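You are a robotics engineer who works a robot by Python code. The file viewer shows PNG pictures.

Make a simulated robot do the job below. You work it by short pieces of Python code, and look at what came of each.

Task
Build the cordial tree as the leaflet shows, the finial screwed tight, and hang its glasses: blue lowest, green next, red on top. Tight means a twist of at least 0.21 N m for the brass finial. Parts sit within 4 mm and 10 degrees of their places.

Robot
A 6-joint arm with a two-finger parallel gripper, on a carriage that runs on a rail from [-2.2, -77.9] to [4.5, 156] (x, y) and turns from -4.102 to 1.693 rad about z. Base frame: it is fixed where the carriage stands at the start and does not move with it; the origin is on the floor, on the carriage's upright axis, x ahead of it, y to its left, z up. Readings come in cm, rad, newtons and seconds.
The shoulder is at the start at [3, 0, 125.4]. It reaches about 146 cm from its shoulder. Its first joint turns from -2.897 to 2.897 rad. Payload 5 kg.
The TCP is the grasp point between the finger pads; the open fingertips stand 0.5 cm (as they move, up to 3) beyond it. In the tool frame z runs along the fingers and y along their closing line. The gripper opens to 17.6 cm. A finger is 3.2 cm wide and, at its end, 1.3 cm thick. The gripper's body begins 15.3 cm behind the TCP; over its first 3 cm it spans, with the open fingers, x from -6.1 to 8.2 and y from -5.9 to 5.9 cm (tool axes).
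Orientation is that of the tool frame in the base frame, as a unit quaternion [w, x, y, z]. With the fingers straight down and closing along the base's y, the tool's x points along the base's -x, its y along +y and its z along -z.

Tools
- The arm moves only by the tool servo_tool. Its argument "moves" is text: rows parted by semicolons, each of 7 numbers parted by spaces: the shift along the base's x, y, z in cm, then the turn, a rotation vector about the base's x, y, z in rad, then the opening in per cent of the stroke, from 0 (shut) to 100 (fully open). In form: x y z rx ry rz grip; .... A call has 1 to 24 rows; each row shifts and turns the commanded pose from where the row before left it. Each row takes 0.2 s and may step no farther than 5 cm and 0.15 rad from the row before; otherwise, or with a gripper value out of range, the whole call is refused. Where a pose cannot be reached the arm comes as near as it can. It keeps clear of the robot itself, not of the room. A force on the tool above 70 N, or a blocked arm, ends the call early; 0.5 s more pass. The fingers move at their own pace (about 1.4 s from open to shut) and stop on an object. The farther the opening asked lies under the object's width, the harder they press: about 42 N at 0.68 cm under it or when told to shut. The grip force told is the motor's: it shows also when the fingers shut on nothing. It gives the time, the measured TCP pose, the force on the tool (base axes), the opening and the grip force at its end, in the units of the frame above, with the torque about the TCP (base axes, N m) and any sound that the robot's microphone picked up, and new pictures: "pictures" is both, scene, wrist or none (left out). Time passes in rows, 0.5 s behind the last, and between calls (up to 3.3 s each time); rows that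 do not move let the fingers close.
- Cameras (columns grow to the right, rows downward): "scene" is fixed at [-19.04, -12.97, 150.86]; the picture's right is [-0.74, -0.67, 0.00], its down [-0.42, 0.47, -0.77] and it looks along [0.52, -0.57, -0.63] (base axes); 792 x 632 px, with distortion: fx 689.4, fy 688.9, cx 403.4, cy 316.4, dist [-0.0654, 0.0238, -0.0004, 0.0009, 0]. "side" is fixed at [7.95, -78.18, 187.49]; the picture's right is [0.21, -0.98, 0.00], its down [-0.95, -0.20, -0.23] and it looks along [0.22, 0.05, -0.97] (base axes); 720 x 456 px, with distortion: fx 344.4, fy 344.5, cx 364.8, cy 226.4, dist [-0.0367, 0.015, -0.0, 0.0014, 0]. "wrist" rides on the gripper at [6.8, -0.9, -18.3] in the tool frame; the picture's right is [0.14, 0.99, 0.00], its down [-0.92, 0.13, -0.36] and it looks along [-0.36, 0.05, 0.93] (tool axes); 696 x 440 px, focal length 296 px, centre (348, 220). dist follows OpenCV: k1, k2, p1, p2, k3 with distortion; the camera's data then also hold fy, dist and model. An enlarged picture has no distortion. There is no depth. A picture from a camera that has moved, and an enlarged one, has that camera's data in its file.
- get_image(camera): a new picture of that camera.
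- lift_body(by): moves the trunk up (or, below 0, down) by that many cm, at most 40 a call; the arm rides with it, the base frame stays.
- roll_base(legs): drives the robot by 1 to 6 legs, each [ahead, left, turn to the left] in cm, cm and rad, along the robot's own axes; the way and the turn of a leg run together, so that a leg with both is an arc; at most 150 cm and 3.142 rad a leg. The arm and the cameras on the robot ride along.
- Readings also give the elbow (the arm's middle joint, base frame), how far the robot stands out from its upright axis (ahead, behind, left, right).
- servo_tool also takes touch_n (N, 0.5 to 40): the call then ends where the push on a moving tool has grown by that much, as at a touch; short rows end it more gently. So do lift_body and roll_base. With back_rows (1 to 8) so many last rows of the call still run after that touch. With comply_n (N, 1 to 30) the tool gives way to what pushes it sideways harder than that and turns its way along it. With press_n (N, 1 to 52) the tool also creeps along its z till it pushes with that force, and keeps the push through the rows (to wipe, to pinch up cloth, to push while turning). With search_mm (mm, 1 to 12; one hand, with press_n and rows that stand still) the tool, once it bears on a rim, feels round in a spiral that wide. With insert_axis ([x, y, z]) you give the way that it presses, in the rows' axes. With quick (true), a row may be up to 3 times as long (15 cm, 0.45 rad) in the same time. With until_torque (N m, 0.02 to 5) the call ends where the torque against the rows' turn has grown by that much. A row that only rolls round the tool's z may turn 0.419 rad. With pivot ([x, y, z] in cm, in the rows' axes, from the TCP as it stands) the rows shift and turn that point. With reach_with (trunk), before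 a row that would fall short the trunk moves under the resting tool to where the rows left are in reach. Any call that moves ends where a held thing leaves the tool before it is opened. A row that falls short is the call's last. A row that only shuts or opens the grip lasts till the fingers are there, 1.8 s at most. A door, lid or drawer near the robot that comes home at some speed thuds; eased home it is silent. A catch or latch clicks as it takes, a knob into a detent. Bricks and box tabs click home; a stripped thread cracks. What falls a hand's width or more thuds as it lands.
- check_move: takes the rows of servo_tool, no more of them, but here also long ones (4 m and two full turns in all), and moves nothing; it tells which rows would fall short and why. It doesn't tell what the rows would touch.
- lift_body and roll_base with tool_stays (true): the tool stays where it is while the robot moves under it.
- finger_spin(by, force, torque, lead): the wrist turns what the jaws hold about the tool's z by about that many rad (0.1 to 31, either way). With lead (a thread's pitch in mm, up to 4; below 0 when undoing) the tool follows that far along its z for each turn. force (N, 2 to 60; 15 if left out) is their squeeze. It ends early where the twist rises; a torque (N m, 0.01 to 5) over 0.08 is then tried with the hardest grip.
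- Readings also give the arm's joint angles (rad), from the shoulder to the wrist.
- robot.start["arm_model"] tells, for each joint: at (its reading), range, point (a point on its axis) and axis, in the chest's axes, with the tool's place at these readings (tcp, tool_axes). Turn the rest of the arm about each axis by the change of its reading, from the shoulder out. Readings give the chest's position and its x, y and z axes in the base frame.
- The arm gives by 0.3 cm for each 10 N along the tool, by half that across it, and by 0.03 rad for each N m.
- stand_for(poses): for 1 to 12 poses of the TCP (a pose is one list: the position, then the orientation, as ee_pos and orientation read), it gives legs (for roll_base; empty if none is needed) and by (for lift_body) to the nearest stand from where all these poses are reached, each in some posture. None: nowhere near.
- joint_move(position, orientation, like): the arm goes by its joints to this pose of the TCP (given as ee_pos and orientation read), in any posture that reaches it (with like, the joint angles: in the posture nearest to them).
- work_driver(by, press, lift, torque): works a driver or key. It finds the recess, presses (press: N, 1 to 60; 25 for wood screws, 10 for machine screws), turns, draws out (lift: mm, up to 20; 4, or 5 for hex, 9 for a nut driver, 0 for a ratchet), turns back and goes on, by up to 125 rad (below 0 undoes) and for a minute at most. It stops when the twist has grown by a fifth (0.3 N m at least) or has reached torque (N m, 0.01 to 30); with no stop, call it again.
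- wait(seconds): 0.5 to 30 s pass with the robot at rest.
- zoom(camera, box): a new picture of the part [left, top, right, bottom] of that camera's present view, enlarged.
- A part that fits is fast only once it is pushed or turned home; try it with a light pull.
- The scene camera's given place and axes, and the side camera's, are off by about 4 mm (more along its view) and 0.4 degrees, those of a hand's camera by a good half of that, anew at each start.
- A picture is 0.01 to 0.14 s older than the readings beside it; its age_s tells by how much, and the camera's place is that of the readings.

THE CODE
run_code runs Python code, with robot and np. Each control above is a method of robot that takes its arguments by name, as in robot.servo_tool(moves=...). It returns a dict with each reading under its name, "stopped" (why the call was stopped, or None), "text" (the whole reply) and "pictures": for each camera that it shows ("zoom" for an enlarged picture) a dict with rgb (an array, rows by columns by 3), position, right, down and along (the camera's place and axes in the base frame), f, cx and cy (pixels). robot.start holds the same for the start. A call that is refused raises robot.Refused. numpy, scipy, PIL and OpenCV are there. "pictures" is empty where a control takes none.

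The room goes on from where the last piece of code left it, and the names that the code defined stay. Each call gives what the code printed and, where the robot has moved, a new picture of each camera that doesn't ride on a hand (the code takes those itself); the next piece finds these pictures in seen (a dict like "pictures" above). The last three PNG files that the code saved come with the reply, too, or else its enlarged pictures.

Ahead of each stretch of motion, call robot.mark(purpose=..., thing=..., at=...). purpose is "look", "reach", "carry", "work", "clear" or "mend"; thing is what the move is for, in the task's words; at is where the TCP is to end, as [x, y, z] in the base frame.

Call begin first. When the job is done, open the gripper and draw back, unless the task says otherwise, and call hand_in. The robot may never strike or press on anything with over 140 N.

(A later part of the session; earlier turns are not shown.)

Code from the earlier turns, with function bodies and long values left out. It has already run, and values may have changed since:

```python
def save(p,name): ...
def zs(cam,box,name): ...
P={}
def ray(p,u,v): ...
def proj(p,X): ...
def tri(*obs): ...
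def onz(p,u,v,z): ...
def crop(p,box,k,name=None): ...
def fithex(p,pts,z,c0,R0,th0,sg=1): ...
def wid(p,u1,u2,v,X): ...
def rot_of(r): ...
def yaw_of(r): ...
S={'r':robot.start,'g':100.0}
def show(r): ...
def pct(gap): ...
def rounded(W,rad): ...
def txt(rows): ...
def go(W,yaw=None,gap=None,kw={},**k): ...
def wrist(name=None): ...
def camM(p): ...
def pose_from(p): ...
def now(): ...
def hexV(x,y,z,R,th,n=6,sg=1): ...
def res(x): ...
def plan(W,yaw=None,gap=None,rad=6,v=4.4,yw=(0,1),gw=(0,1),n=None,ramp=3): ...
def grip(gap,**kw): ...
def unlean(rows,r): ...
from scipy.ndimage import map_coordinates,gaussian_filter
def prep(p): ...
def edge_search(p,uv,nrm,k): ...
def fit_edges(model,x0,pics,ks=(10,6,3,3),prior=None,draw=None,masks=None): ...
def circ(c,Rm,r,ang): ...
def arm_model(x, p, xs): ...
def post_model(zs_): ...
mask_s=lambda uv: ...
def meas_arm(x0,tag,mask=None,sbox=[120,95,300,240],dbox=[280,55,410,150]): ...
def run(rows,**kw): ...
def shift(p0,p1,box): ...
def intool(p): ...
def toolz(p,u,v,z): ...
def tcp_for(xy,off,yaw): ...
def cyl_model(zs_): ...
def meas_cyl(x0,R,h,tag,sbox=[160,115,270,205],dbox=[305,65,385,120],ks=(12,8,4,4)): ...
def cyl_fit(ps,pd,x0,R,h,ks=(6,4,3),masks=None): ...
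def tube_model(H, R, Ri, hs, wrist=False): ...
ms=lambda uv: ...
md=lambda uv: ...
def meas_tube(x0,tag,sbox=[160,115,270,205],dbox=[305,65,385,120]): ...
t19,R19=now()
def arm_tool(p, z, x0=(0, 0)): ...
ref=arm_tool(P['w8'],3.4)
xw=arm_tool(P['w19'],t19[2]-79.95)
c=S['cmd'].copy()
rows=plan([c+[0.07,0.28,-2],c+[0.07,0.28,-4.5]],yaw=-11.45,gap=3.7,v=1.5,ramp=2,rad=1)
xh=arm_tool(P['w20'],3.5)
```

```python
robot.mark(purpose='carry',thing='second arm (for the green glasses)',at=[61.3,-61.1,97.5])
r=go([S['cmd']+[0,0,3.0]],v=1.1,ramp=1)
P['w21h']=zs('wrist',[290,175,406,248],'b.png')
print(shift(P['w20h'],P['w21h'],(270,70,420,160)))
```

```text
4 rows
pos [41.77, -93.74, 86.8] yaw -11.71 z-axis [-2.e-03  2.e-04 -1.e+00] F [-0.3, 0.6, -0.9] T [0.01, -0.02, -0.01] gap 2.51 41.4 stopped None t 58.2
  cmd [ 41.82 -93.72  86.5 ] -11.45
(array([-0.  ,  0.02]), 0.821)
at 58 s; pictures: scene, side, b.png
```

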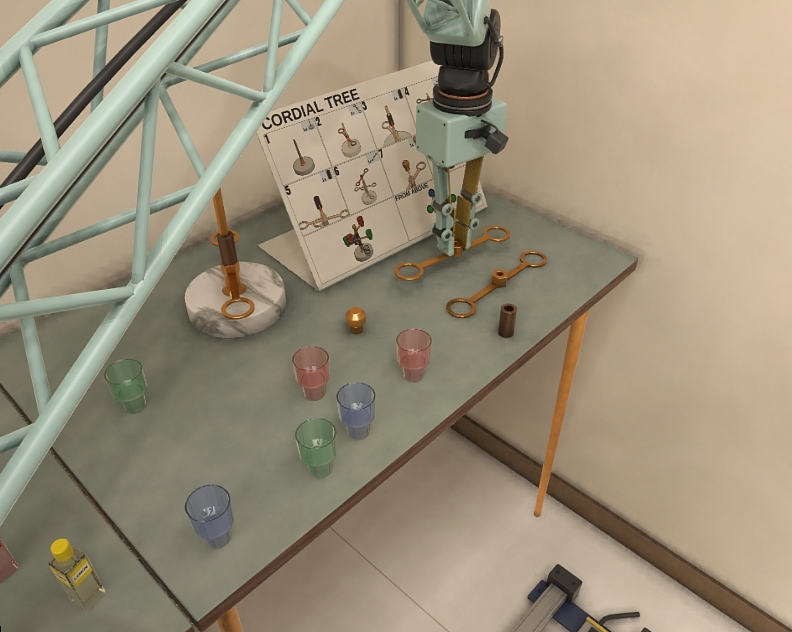

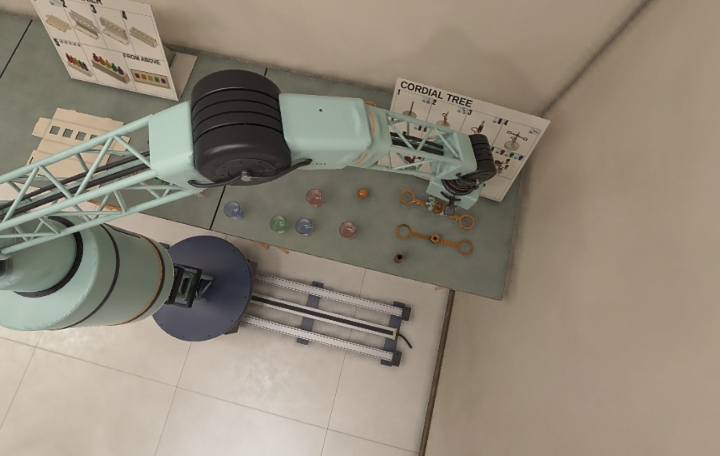

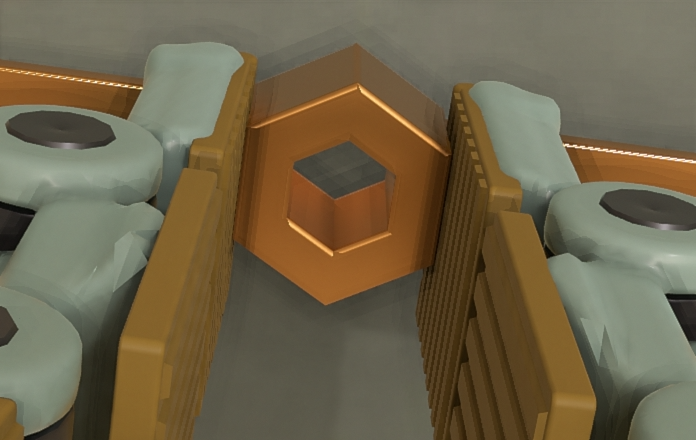

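```python
c=S['cmd'].copy();T=[61.0,-60.85]
r=go([[c[0],c[1],97],[47,-67,113.2],[T[0],T[1],113.2],[T[0],T[1],109.0]],yaw=-60.95,rad=[6,10,2.5],yw=(.12,.8),v=3.8,ramp=4)
t22,R22=now()
xa=meas_arm([61.8,-61.05,t22[2]-3.8,29.1],'m22',None,sbox=[110,100,310,260],dbox=[280,55,410,150])
P['w22']=zs('wrist',[290,160,406,248],'b.png')
```

```text
19 rows
pos [60.77, -60.95, 109.2] yaw -61.44 z-axis [-0.0052  0.0031 -1.    ] F [-0.4, 0.0, -1.9] T [-0.02, -0.01, 0.0] gap 2.51 42.0 stopped None t 62.5
  cmd [ 61.   -60.85 109.  ] -60.97
now [ 60.8  -61.04 109.05] yaw -61.45 [-0.0045  0.0021 -1.    ]
arm [61.428, -60.865, 105.293, 28.675, 0.111, 0.329, 2.431, 1.853, 10.108] 0.29 off post [-0.364  0.18 ]
at 62 s; pictures: scene, side, a.png, b.png
```

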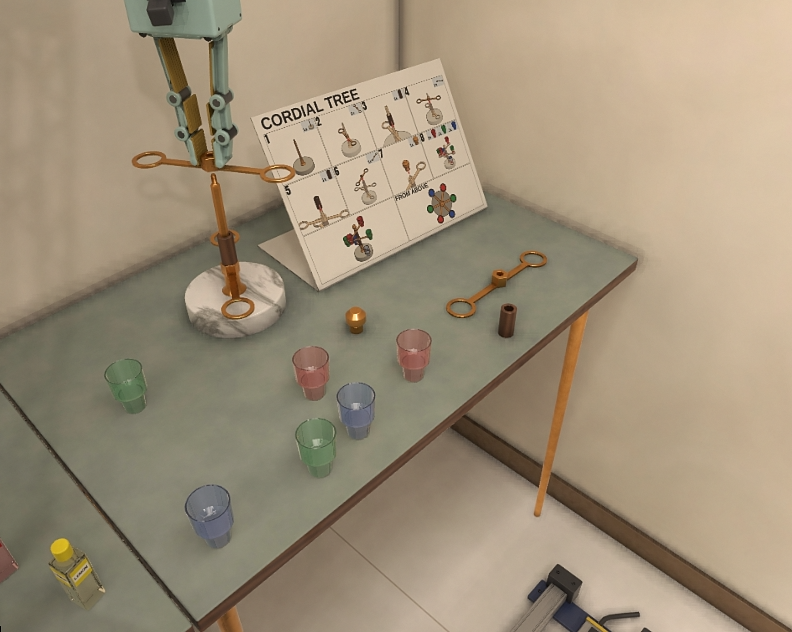

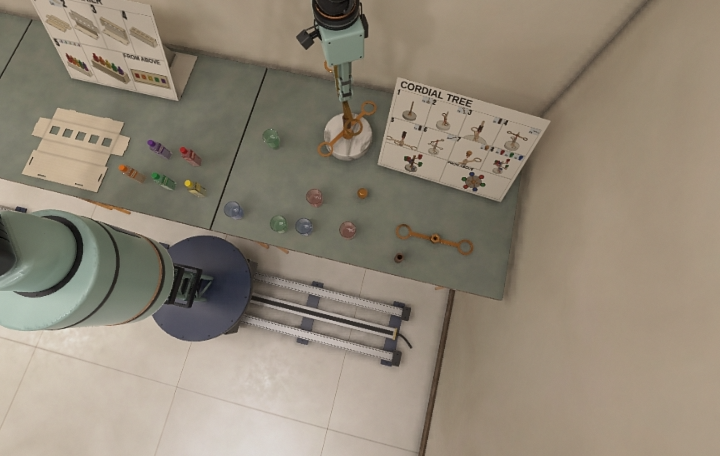

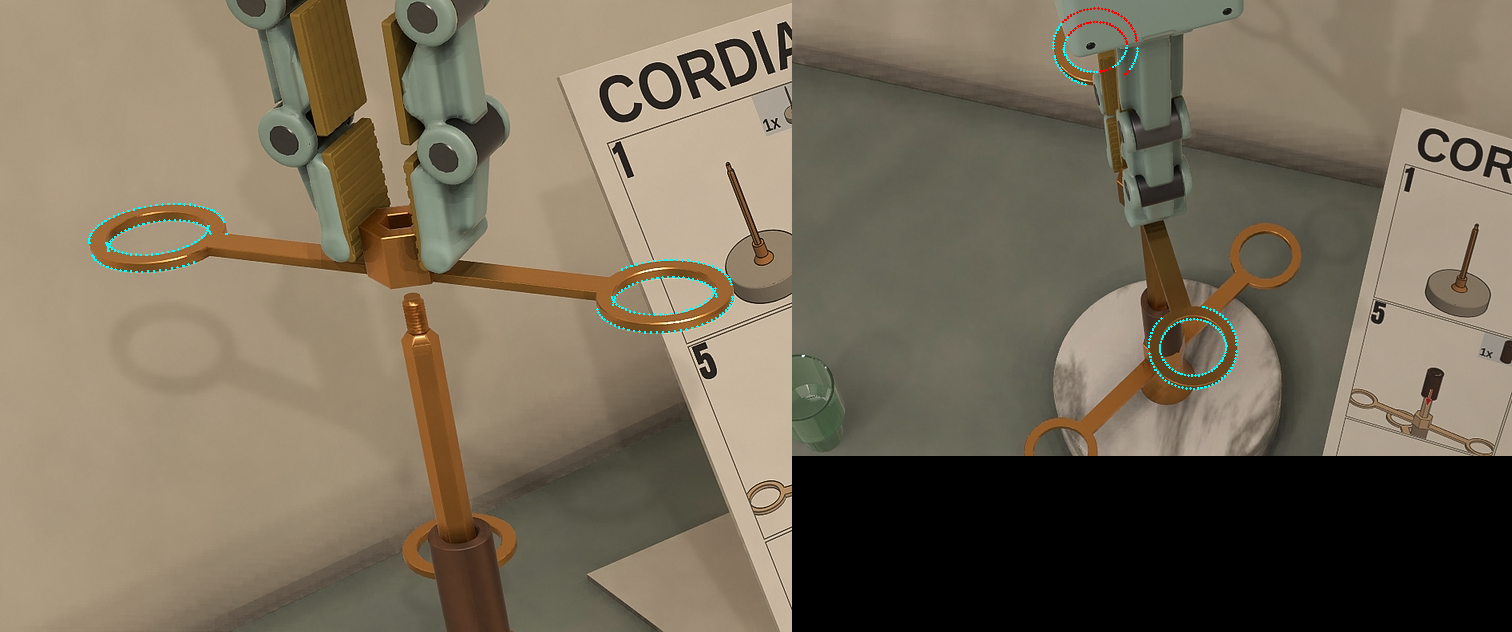

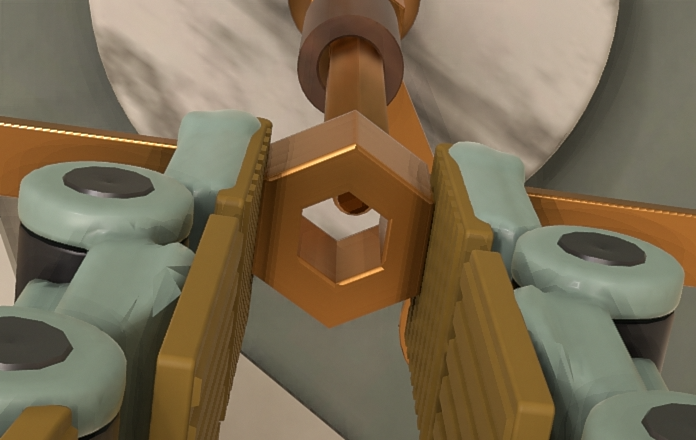

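```python
r=run([[0.2,-0.1,-0.1,0,0,0.004,0],[0.15,-0.08,-0.3,0,0,0.0045,0]]+[[0,0,-0.5,0,0,0,0]]*3+[[0,0,-0.35,0,0,0,0]],touch_n=5)
t23,R23=now()
xa=meas_arm([61.8,-61.05,105.29+t23[2]-t22[2],29.1],'m23',None,sbox=[110,100,310,260],dbox=[280,55,410,150])
P['w23']=zs('wrist',[290,160,406,248],'b.png')
```

```text
pos [61.37, -61.0, 106.81] yaw -60.92 z-axis [-0.0062  0.0013 -1.    ] F [-0.6, 0.7, -1.7] T [-0.03, -0.02, -0.02] gap 2.51 41.8 stopped None t 64.2
  cmd [ 61.35 -61.03 106.75] -60.48
now [ 61.37 -61.1  106.77] yaw -60.91 [-0.0051  0.0045 -1.    ]
arm [62.048, -61.018, 102.958, 29.155, 0.126, 0.292, 2.431, 1.854, 10.112] 0.27 off post [0.244 0.026]
at 64 s; pictures: scene, side, a.png, b.png
```

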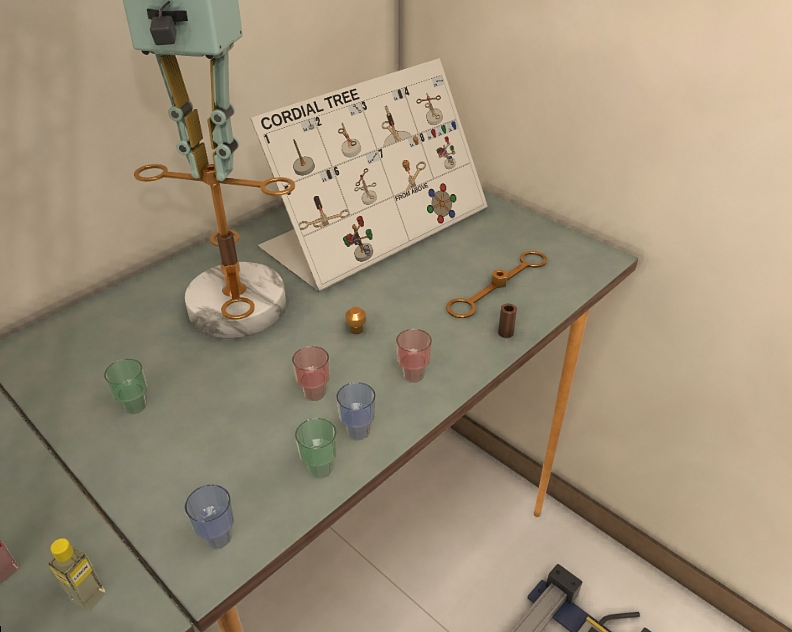

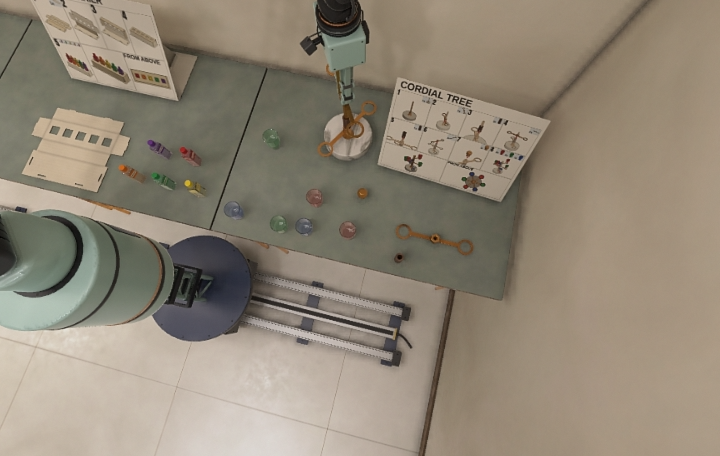

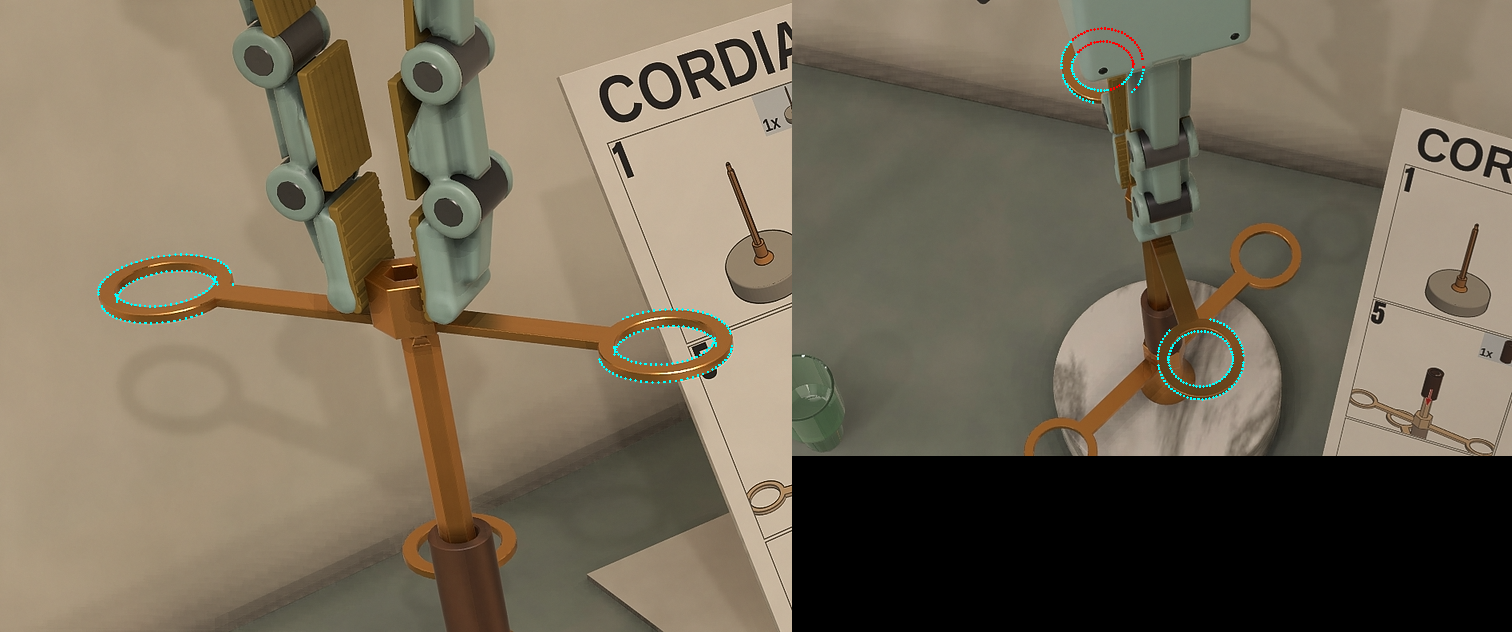

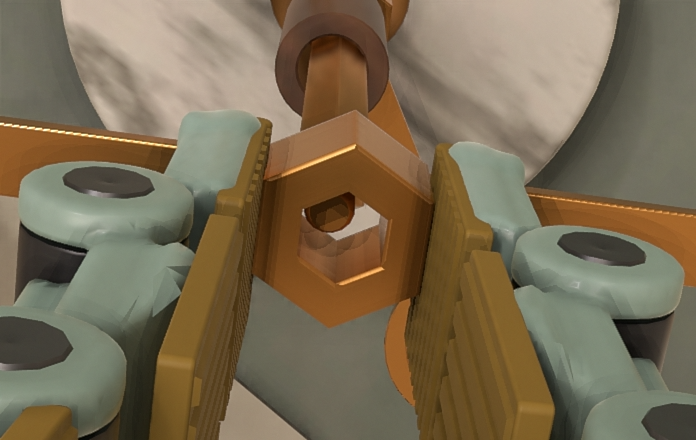

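```python
r=run([[-0.21,-0.02,-0.05,0,0,0,0],[0,0,-0.15,0,0,0,0]]+[[0,0,-0.3,0,0,0,0]]*3+[[0,0,-0.5,0,0,0,0]]*2+[[0,0,0,0,0,0,0]]*2,touch_n=6)
t24,R24=now()
xa=meas_arm([61.85,-61.05,105.29+t24[2]-t22[2],29.1],'m24',None,sbox=[110,100,310,260],dbox=[280,55,410,150])
P['w24']=zs('wrist',[290,160,406,248],'b.png')
```

```text
pos [61.09, -61.13, 104.78] yaw -61.02 z-axis [-0.0024  0.0038 -1.    ] F [0.6, 1.4, -1.4] T [0.0, -0.04, -0.03] gap 2.51 41.7 stopped None t 66.1
  cmd [ 61.14 -61.05 104.65] -60.48
   ['mean force: [0.66, 1.86, -2.14]']
now [ 61.21 -61.24 104.68] yaw -60.98 [-0.0024  0.0041 -1.    ]
arm [61.828, -61.064, 100.837, 29.032, 0.142, 0.211, 2.43, 1.857, 10.127] 0.28 off post [ 0.012 -0.02 ]
at 66 s; pictures: scene, side, a.png, b.png
```

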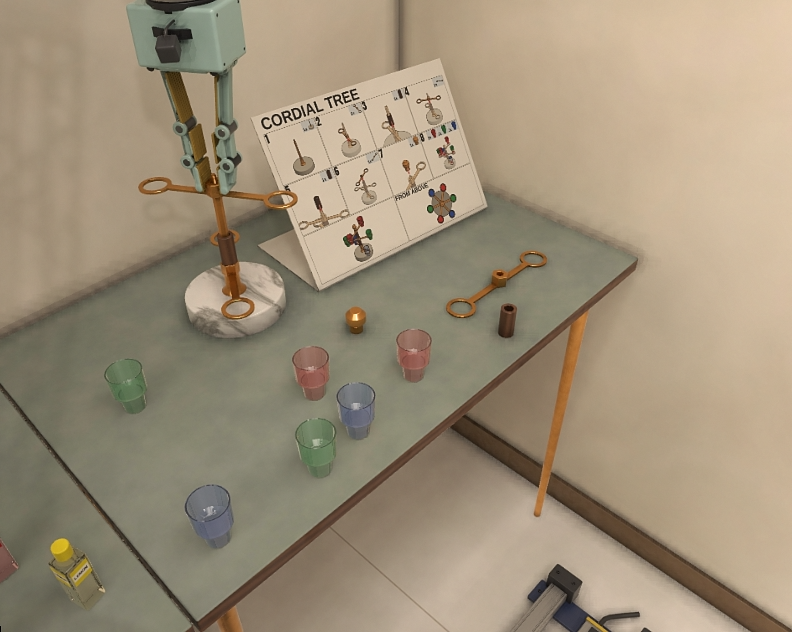

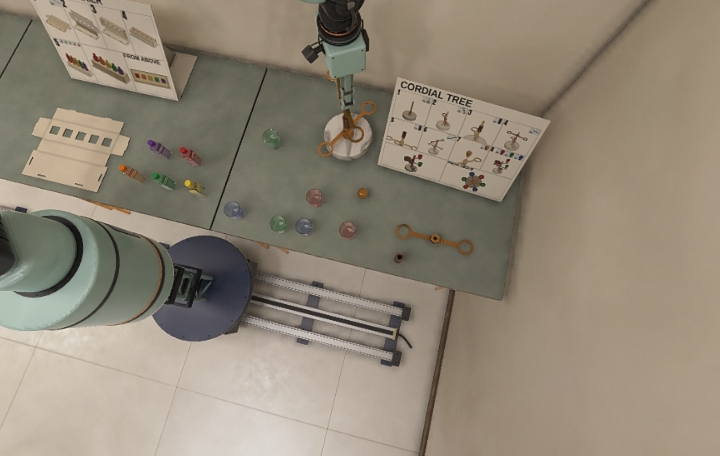

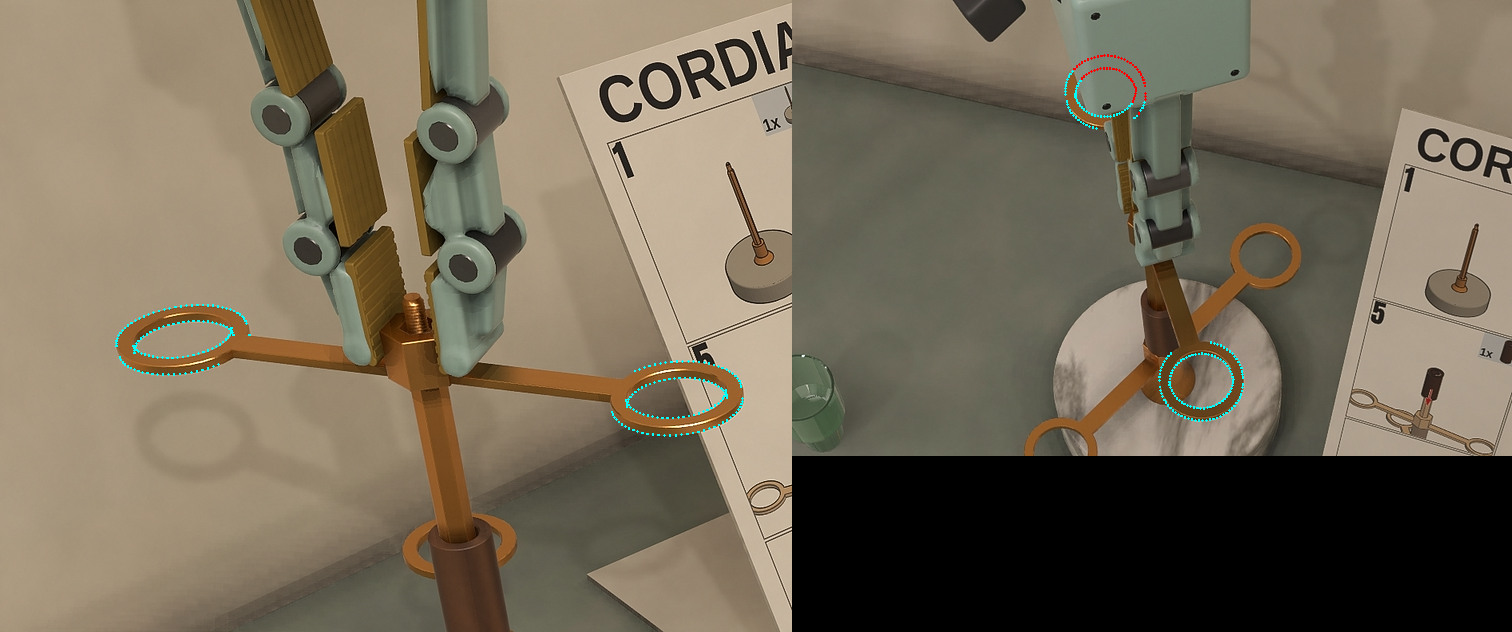

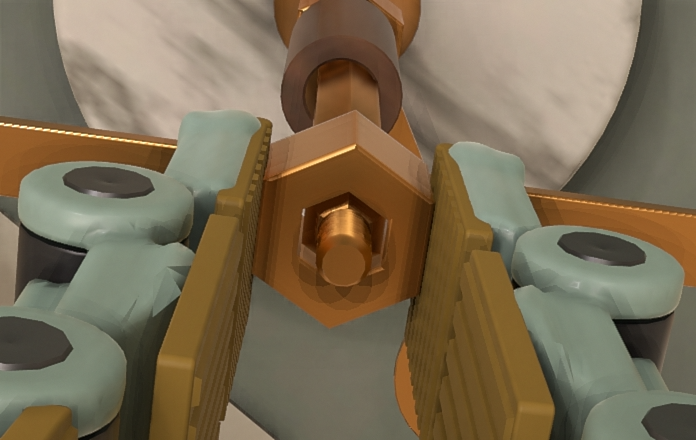

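```python
r=run([[0.015,0.04,-0.4,0,0,0,0]]+[[0,0,-0.85,0,0,0,0]]*7+[[0,0,-0.4,0,0,0,0]]+[[0,0,-0.25,0,0,0,0]]*3+[[0,0,0,0,0,0,0]]*2,touch_n=8)
t25,R25=now()
xa=meas_arm([61.87,-61.05,100.84+(t25[2]-t24[2])*1.01,29.1],'m25',None,sbox=[120,150,320,310],dbox=[280,70,410,165])
```

```text
pos [60.97, -61.22, 97.68] yaw -60.83 z-axis [-0.0035  0.002  -1.    ] F [0.2, 0.5, -0.2] T [-0.01, -0.04, 0.0] gap 2.51 41.3 stopped stopped in row 12: the force on the tool changed by as much as was asked; the commanded pose now lies on the row's line, as far along as the tool got t 70.0
  cmd [ 61.16 -61.01  97.68] -60.48
now [ 61.04 -61.23  97.7 ] yaw -60.94 [-0.0041  0.0017 -1.    ]
arm [61.861, -61.057, 93.668, 29.099, 0.181, 0.171, 2.433, 1.856, 10.12] 0.28 off post [ 0.008 -0.016]
at 70 s; pictures: scene, side, a.png
```

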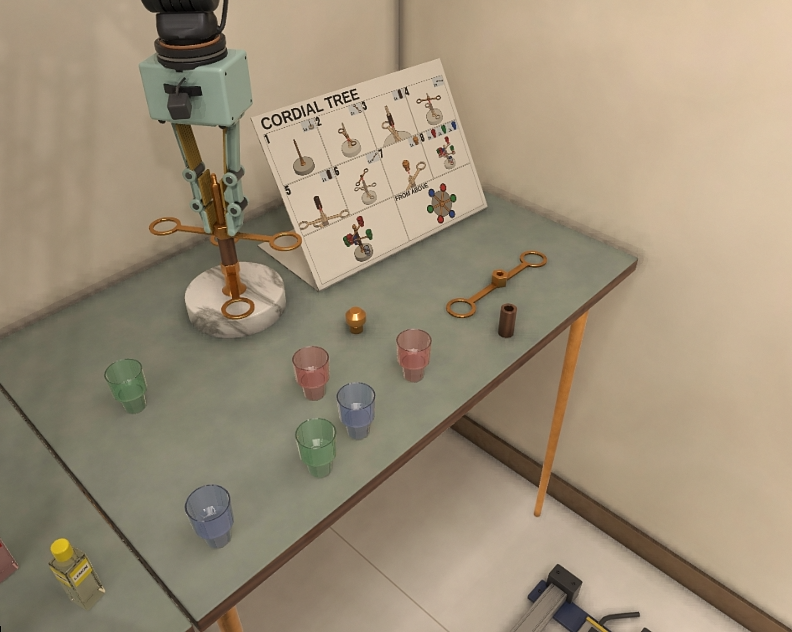

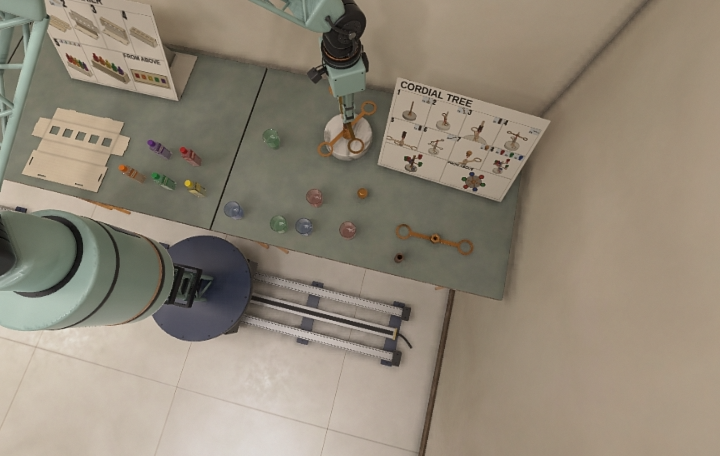

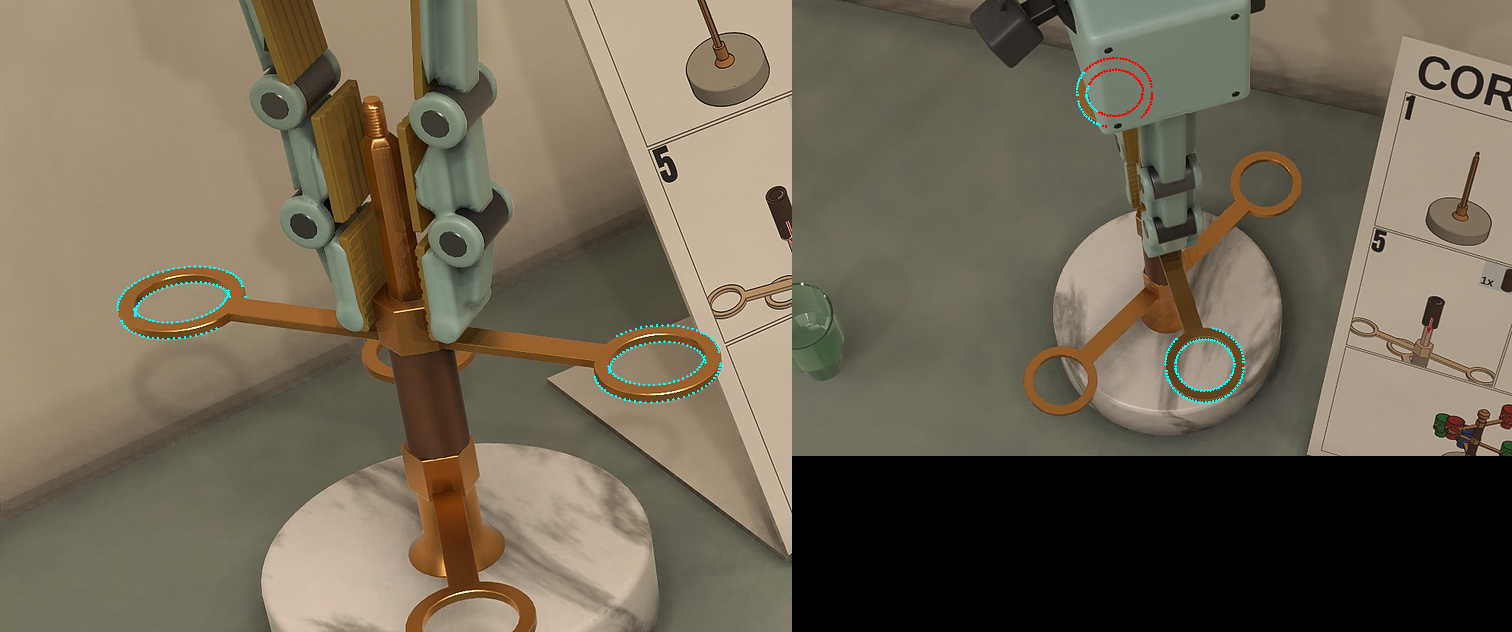

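```python
c=S['cmd'].copy()
robot.mark(purpose='clear',thing='second arm (for the green glasses)',at=[c[0],c[1],108])
r=run([[0,0,0,0,0,0,pct(4.4)]])
robot.mark(purpose='reach',thing='second spacer',at=[24.3,-85.05,85.0])
r=go([[c[0],c[1],113],[24.3,-85.05,103],[24.3,-85.05,90.0]],yaw=-5,rad=[4.5,11],yw=(.22,.88),v=4.2)
t26,R26=now()
P['w26']=zs('wrist',[260,130,434,240],'a.png')
def circle_tool(p,z,R,x0=(0,0),ks=(14,8,4,3),ang=np.arange(0,360,6),freez=False):
    q=intool(p)
    def m(x,p,xs):
        C,T,_=circ(np.array([x[0],x[1],z]),np.eye(3),x[2],np.radians(ang));return C,T
    x,e=fit_edges(m,[*x0,R],[q],ks=ks,draw='a.png',prior=[9,9,.03]);print('circle in tool',x.round(3),round(e,2));return x
xs_=circle_tool(P['w26'],t26[2]-84.95,.735)
```

```text
pos [60.97, -61.22, 97.68] yaw -60.83 z-axis [-0.0035  0.002  -1.    ] F [0.6, 0.0, -0.2] T [0.01, -0.01, -0.01] gap 4.38 0.0 stopped None t 70.8
  cmd [ 61.16 -61.01  97.68] -60.48
   ['mean force: [0.01, -0.17, 0.22]']
19 rows
pos [24.32, -85.31, 89.99] yaw -5.39 z-axis [-0.0042 -0.0038 -1.    ] F [0.7, -0.2, 0.4] T [-0.05, -0.03, 0.03] gap 4.38 0.0 stopped None t 75.2
  cmd [ 24.3  -85.05  90.  ] -5.01
now [ 24.47 -85.25  89.9 ] yaw -5.49 [-0.0032 -0.0039 -1.    ]
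circle in tool [0.034 0.095 0.732] 0.3
at 75 s; pictures: scene, side, a.png
```

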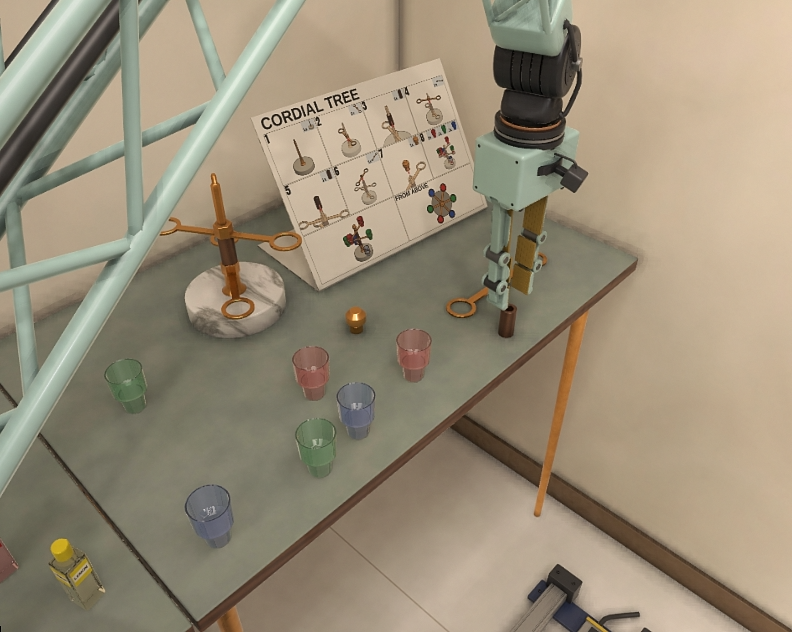

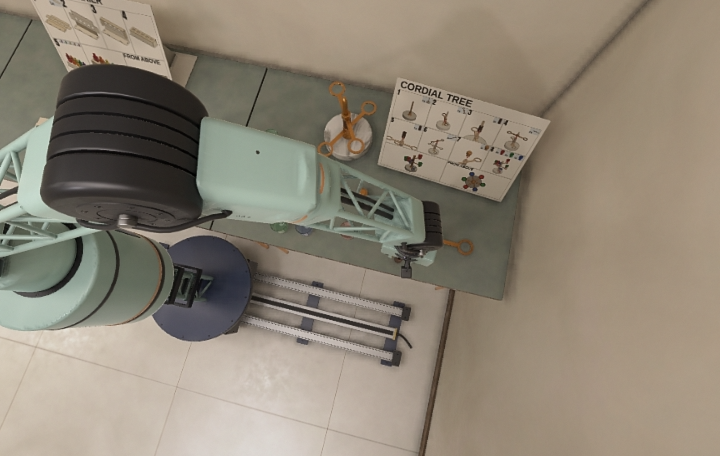

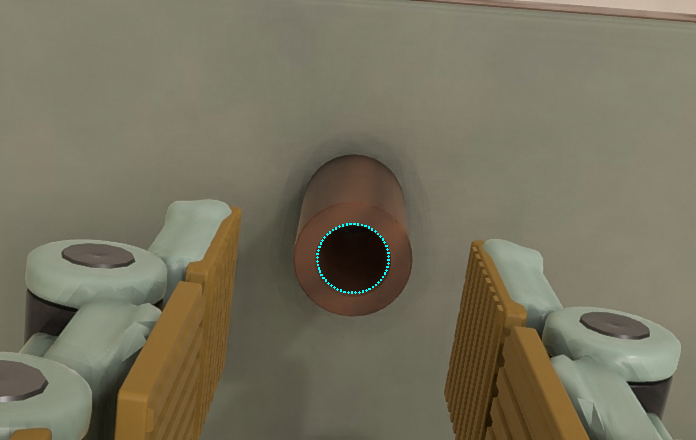

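```python
c=S['cmd'].copy()
rows=plan([c+[-0.03,0.11,-5.0]],gap=3.7,v=1.8,ramp=2)
r=run(rows+[[0,0,0,0,0,0,0]]*4)
t27,R27=now()
P['w27']=zs('wrist',[290,175,406,278],'a.png')
xs_=circle_tool(P['w27'],t27[2]-84.95,.735)
```

```text
pos [24.3, -85.02, 84.91] yaw -5.39 z-axis [-0.0021 -0.0019 -1.    ] F [0.3, -0.2, 0.1] T [0.01, 0.03, 0.01] gap 2.47 41.2 stopped None t 77.7
  cmd [ 24.27 -84.94  85.  ] -5.01
   ['mean force: [-0.36, 0.1, -0.04]']
now [ 24.48 -85.02  85.08] yaw -5.40 [-0.0014  0.001  -1.    ]
circle in tool [-0.007  0.012  0.723] 0.14
at 78 s; pictures: scene, side, a.png
```

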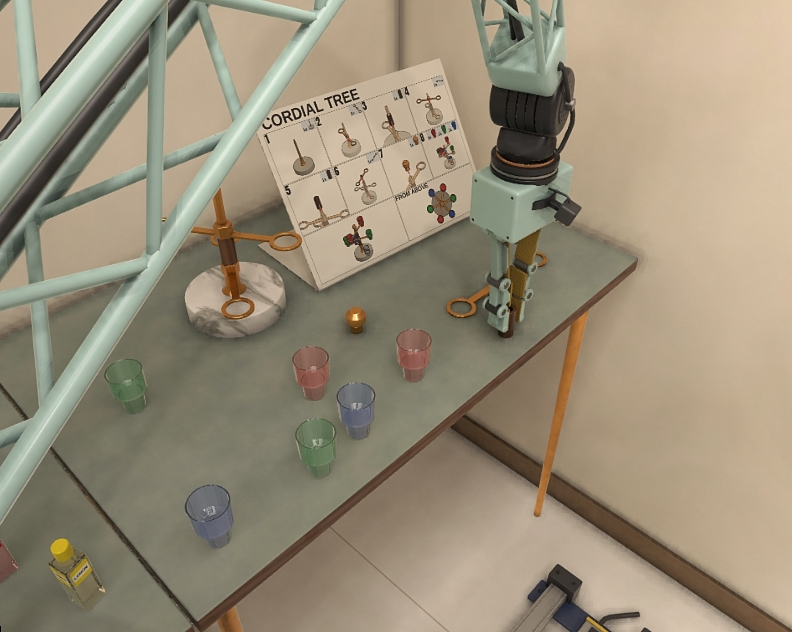

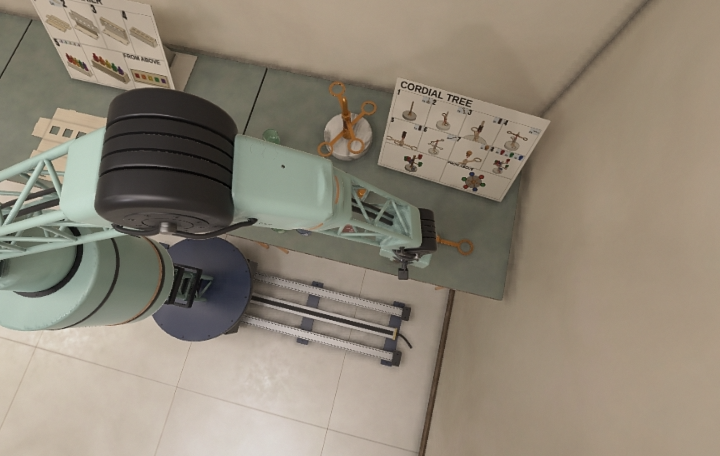

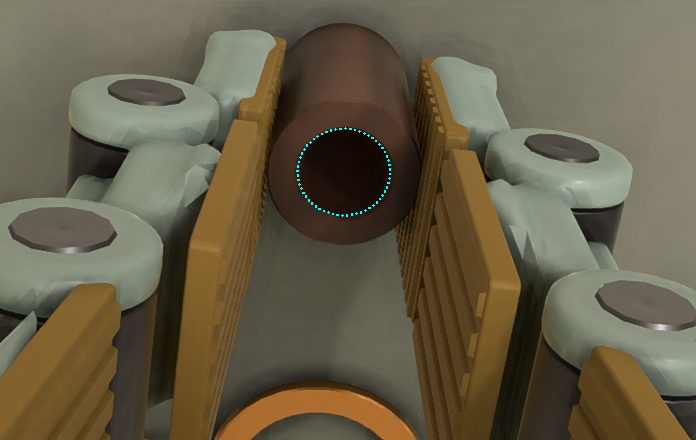

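```python
T=[61.16,-60.92]
robot.mark(purpose='carry',thing='second spacer',at=[T[0],T[1],101.0])
c=S['cmd']
r=go([[c[0],c[1],97],[T[0]-8,T[1]-5,114],[T[0],T[1],114],[T[0],T[1],110.1]],rad=[7,8,2.5],v=4.0,ramp=4)
t28,R28=now()
ps=zs('scene',[160,115,270,205],'a.png');pd=zs('side',[305,65,385,120],'a.png')
def darkfit(ps,pd,x0):
    # coarse search on the darkness of the tube, then the outline fit
    best=None
    g=[prep(p).sum(-1) for p in (ps,pd)]
    m=tube_model(5,1.24,.745,np.arange(.1,1.3,.1))
    for dx in np.arange(-.6,.61,.1):
        for dy in np.arange(-.6,.61,.1):
            for dz in (-.2,0,.2):
                x=np.r_[np.array(x0)+[dx,dy,dz],0,0,5.];sc=0
                for p,gg in zip((ps,pd),g):
                    X=m(x,p,x)[0][:53];c0=proj(p,x[:3]+[0,0,.6]);uv=proj(p,X);d=uv-c0;d/=np.linalg.norm(d,axis=1)[:,None]
                    a=uv+3*d;b=uv-3*d;sc+=np.clip(map_coordinates(gg,[a[:,1],a[:,0]],order=1)-map_coordinates(gg,[b[:,1],b[:,0]],order=1),-80,80).sum()
                if best is None or sc>best[0]: best=(sc,x[:3])
    return best[1]
x0=darkfit(ps,pd,[61.8,-61.05,t28[2]-5.3]);print(x0)
x=meas_tube(x0,'m28')
```

```text
19 rows
pos [61.15, -61.12, 110.25] yaw -5.39 z-axis [-0.0021 -0.0019 -1.    ] F [-0.3, -0.1, -0.5] T [-0.04, -0.01, 0.01] gap 2.47 41.8 stopped None t 82.0
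  cmd [ 61.16 -60.92 110.1 ] -5.01
now [ 61.27 -61.15 110.14] yaw -5.38 [-0.0012 -0.0015 -1.    ]
[ 61.7        -61.25       105.04174694]
tube [61.772, -61.248, 105.002, -0.491, 0.527, 5.013] 0.31 off post [-0.022 -0.203]
at 82 s; pictures: scene, side, a.png
```

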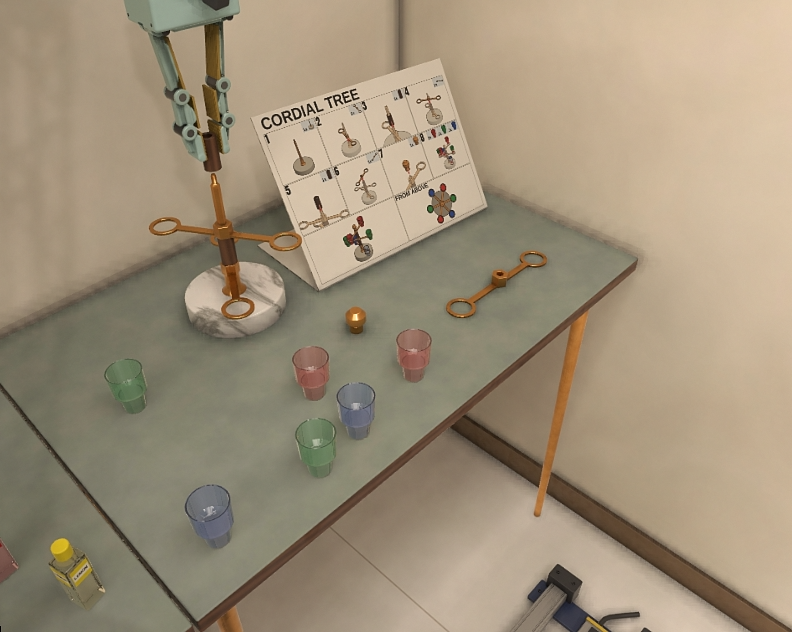

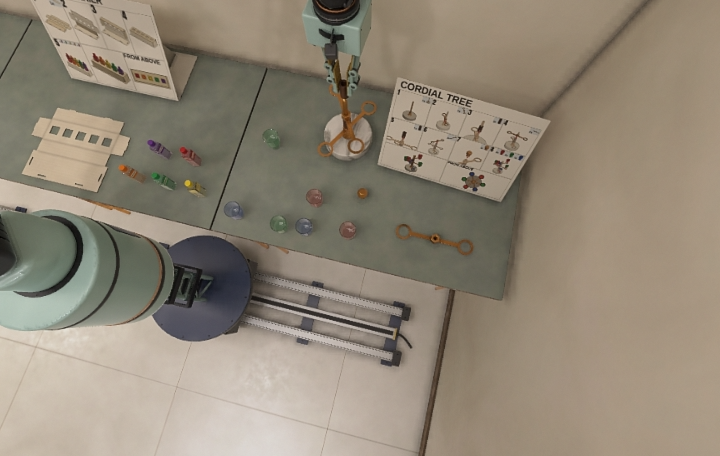

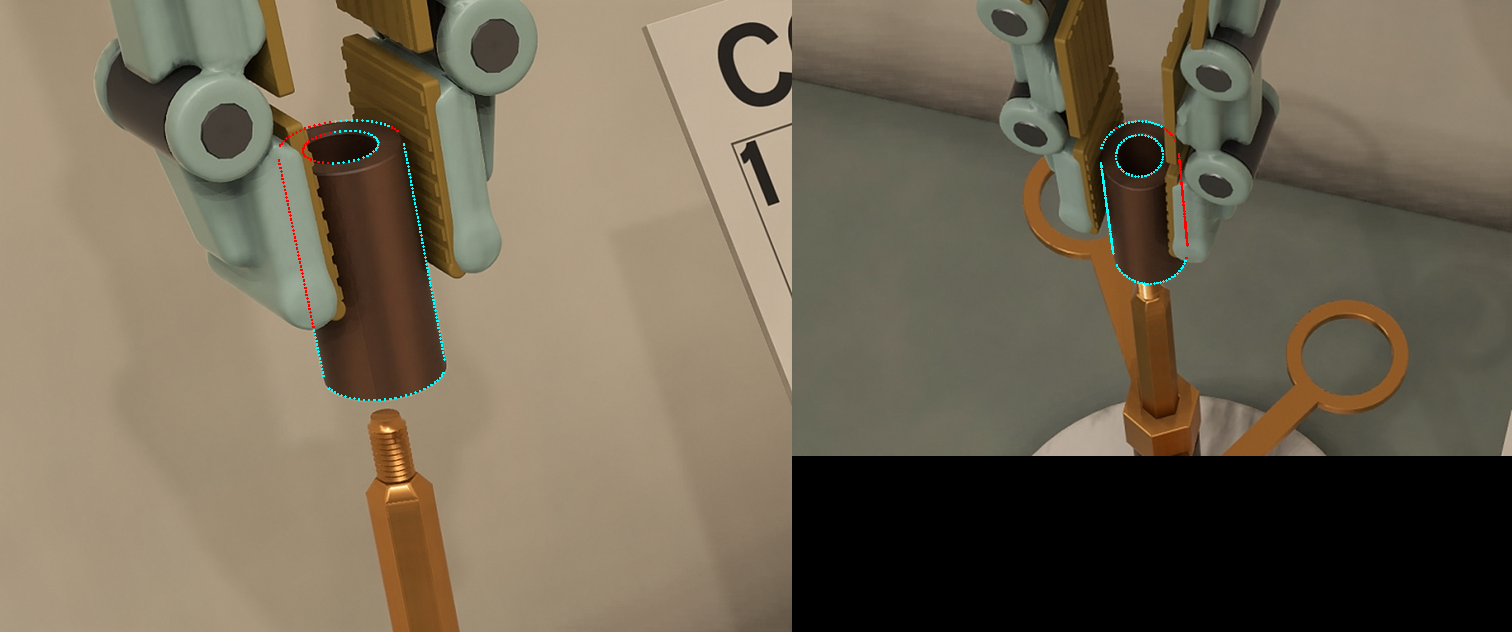

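```python
r=run([[0.02,0.11,-0.15,0,0,0,0],[0.0,0.06,-0.35,0,0,0,0]]+[[0,0,-0.5,0,0,0,0]]*2+[[0,0,-0.45,0,0,0,0]],touch_n=5)
t29,R29=now()
ps=zs('scene',[160,115,270,205],'a.png');pd=zs('side',[305,65,385,120],'a.png')
x=meas_tube(darkfit(ps,pd,[61.8,-61.05,105.0+t29[2]-t28[2]]),'m29')
```

```text
pos [61.23, -60.94, 108.01] yaw -5.39 z-axis [-4.e-03  2.e-04 -1.e+00] F [0.1, -0.4, 0.1] T [0.01, 0.04, 0.02] gap 2.47 42.6 stopped None t 83.3
  cmd [ 61.18 -60.75 108.15] -5.01
now [ 61.3  -60.93 107.99] yaw -5.47 [-0.0022 -0.0015 -1.    ]
tube [61.805, -61.092, 102.904, -0.405, 0.51, 5.01] 0.3 off post [-0.    -0.047]
at 83 s; pictures: scene, side, a.png
```

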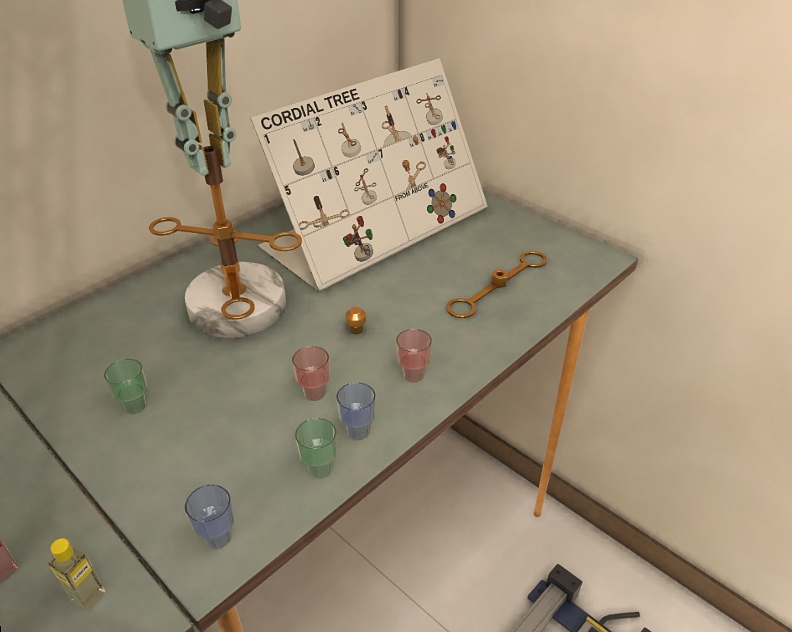

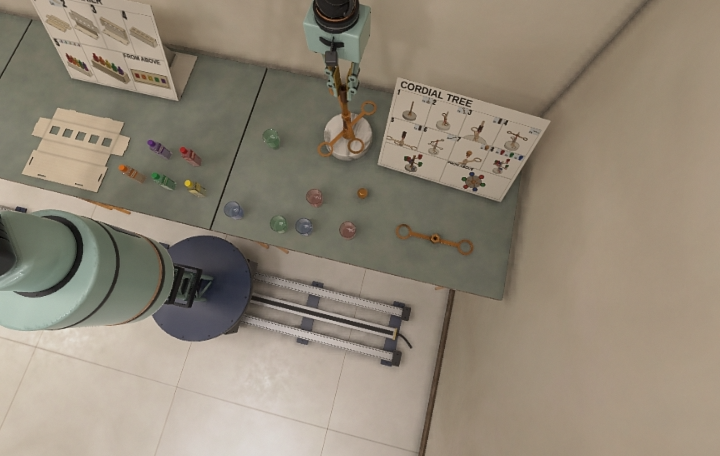

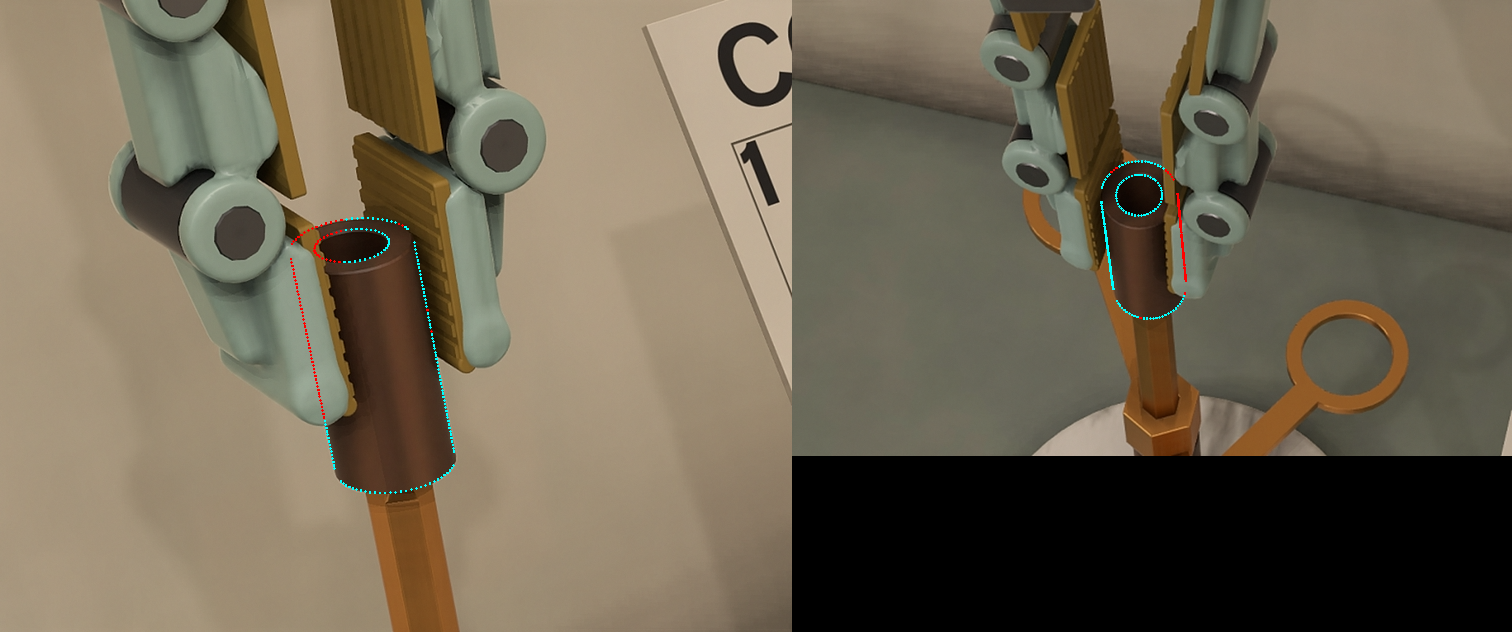

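```python
r=run([[0,0.025,-0.4,0,0,0,0],[0,0,-0.4,0,0,0,0]]+[[0,0,-0.95,0,0,0,0]]*6+[[0,0,-0.4,0,0,0,0]]+[[0,0,-0.25,0,0,0,0]]*3+[[0,0,0,0,0,0,0]]*2,touch_n=8)
t30,R30=now()
x=meas_tube([61.84,-61.04,102.9+(t30[2]-t29[2])*1.01],'m30',sbox=[170,165,280,255],dbox=[305,80,385,135])
```

```text
pos [61.17, -60.99, 101.13] yaw -5.39 z-axis [-2.e-03  1.e-04 -1.e+00] F [-0.2, -1.0, 0.1] T [0.05, 0.01, -0.03] gap 2.47 41.3 stopped stopped in row 12: the force on the tool changed by as much as was asked; the commanded pose now lies on the row's line, as far along as the tool got t 87.2
  cmd [ 61.18 -60.73 101.13] -5.01
now [ 61.37 -61.03 100.99] yaw -5.47 [-0.0017 -0.0011 -1.    ]
tube [61.795, -61.053, 95.669, -0.647, 0.35, 5.058] 0.47 off post [-0.048 -0.011]
at 87 s; pictures: scene, side, a.png
```

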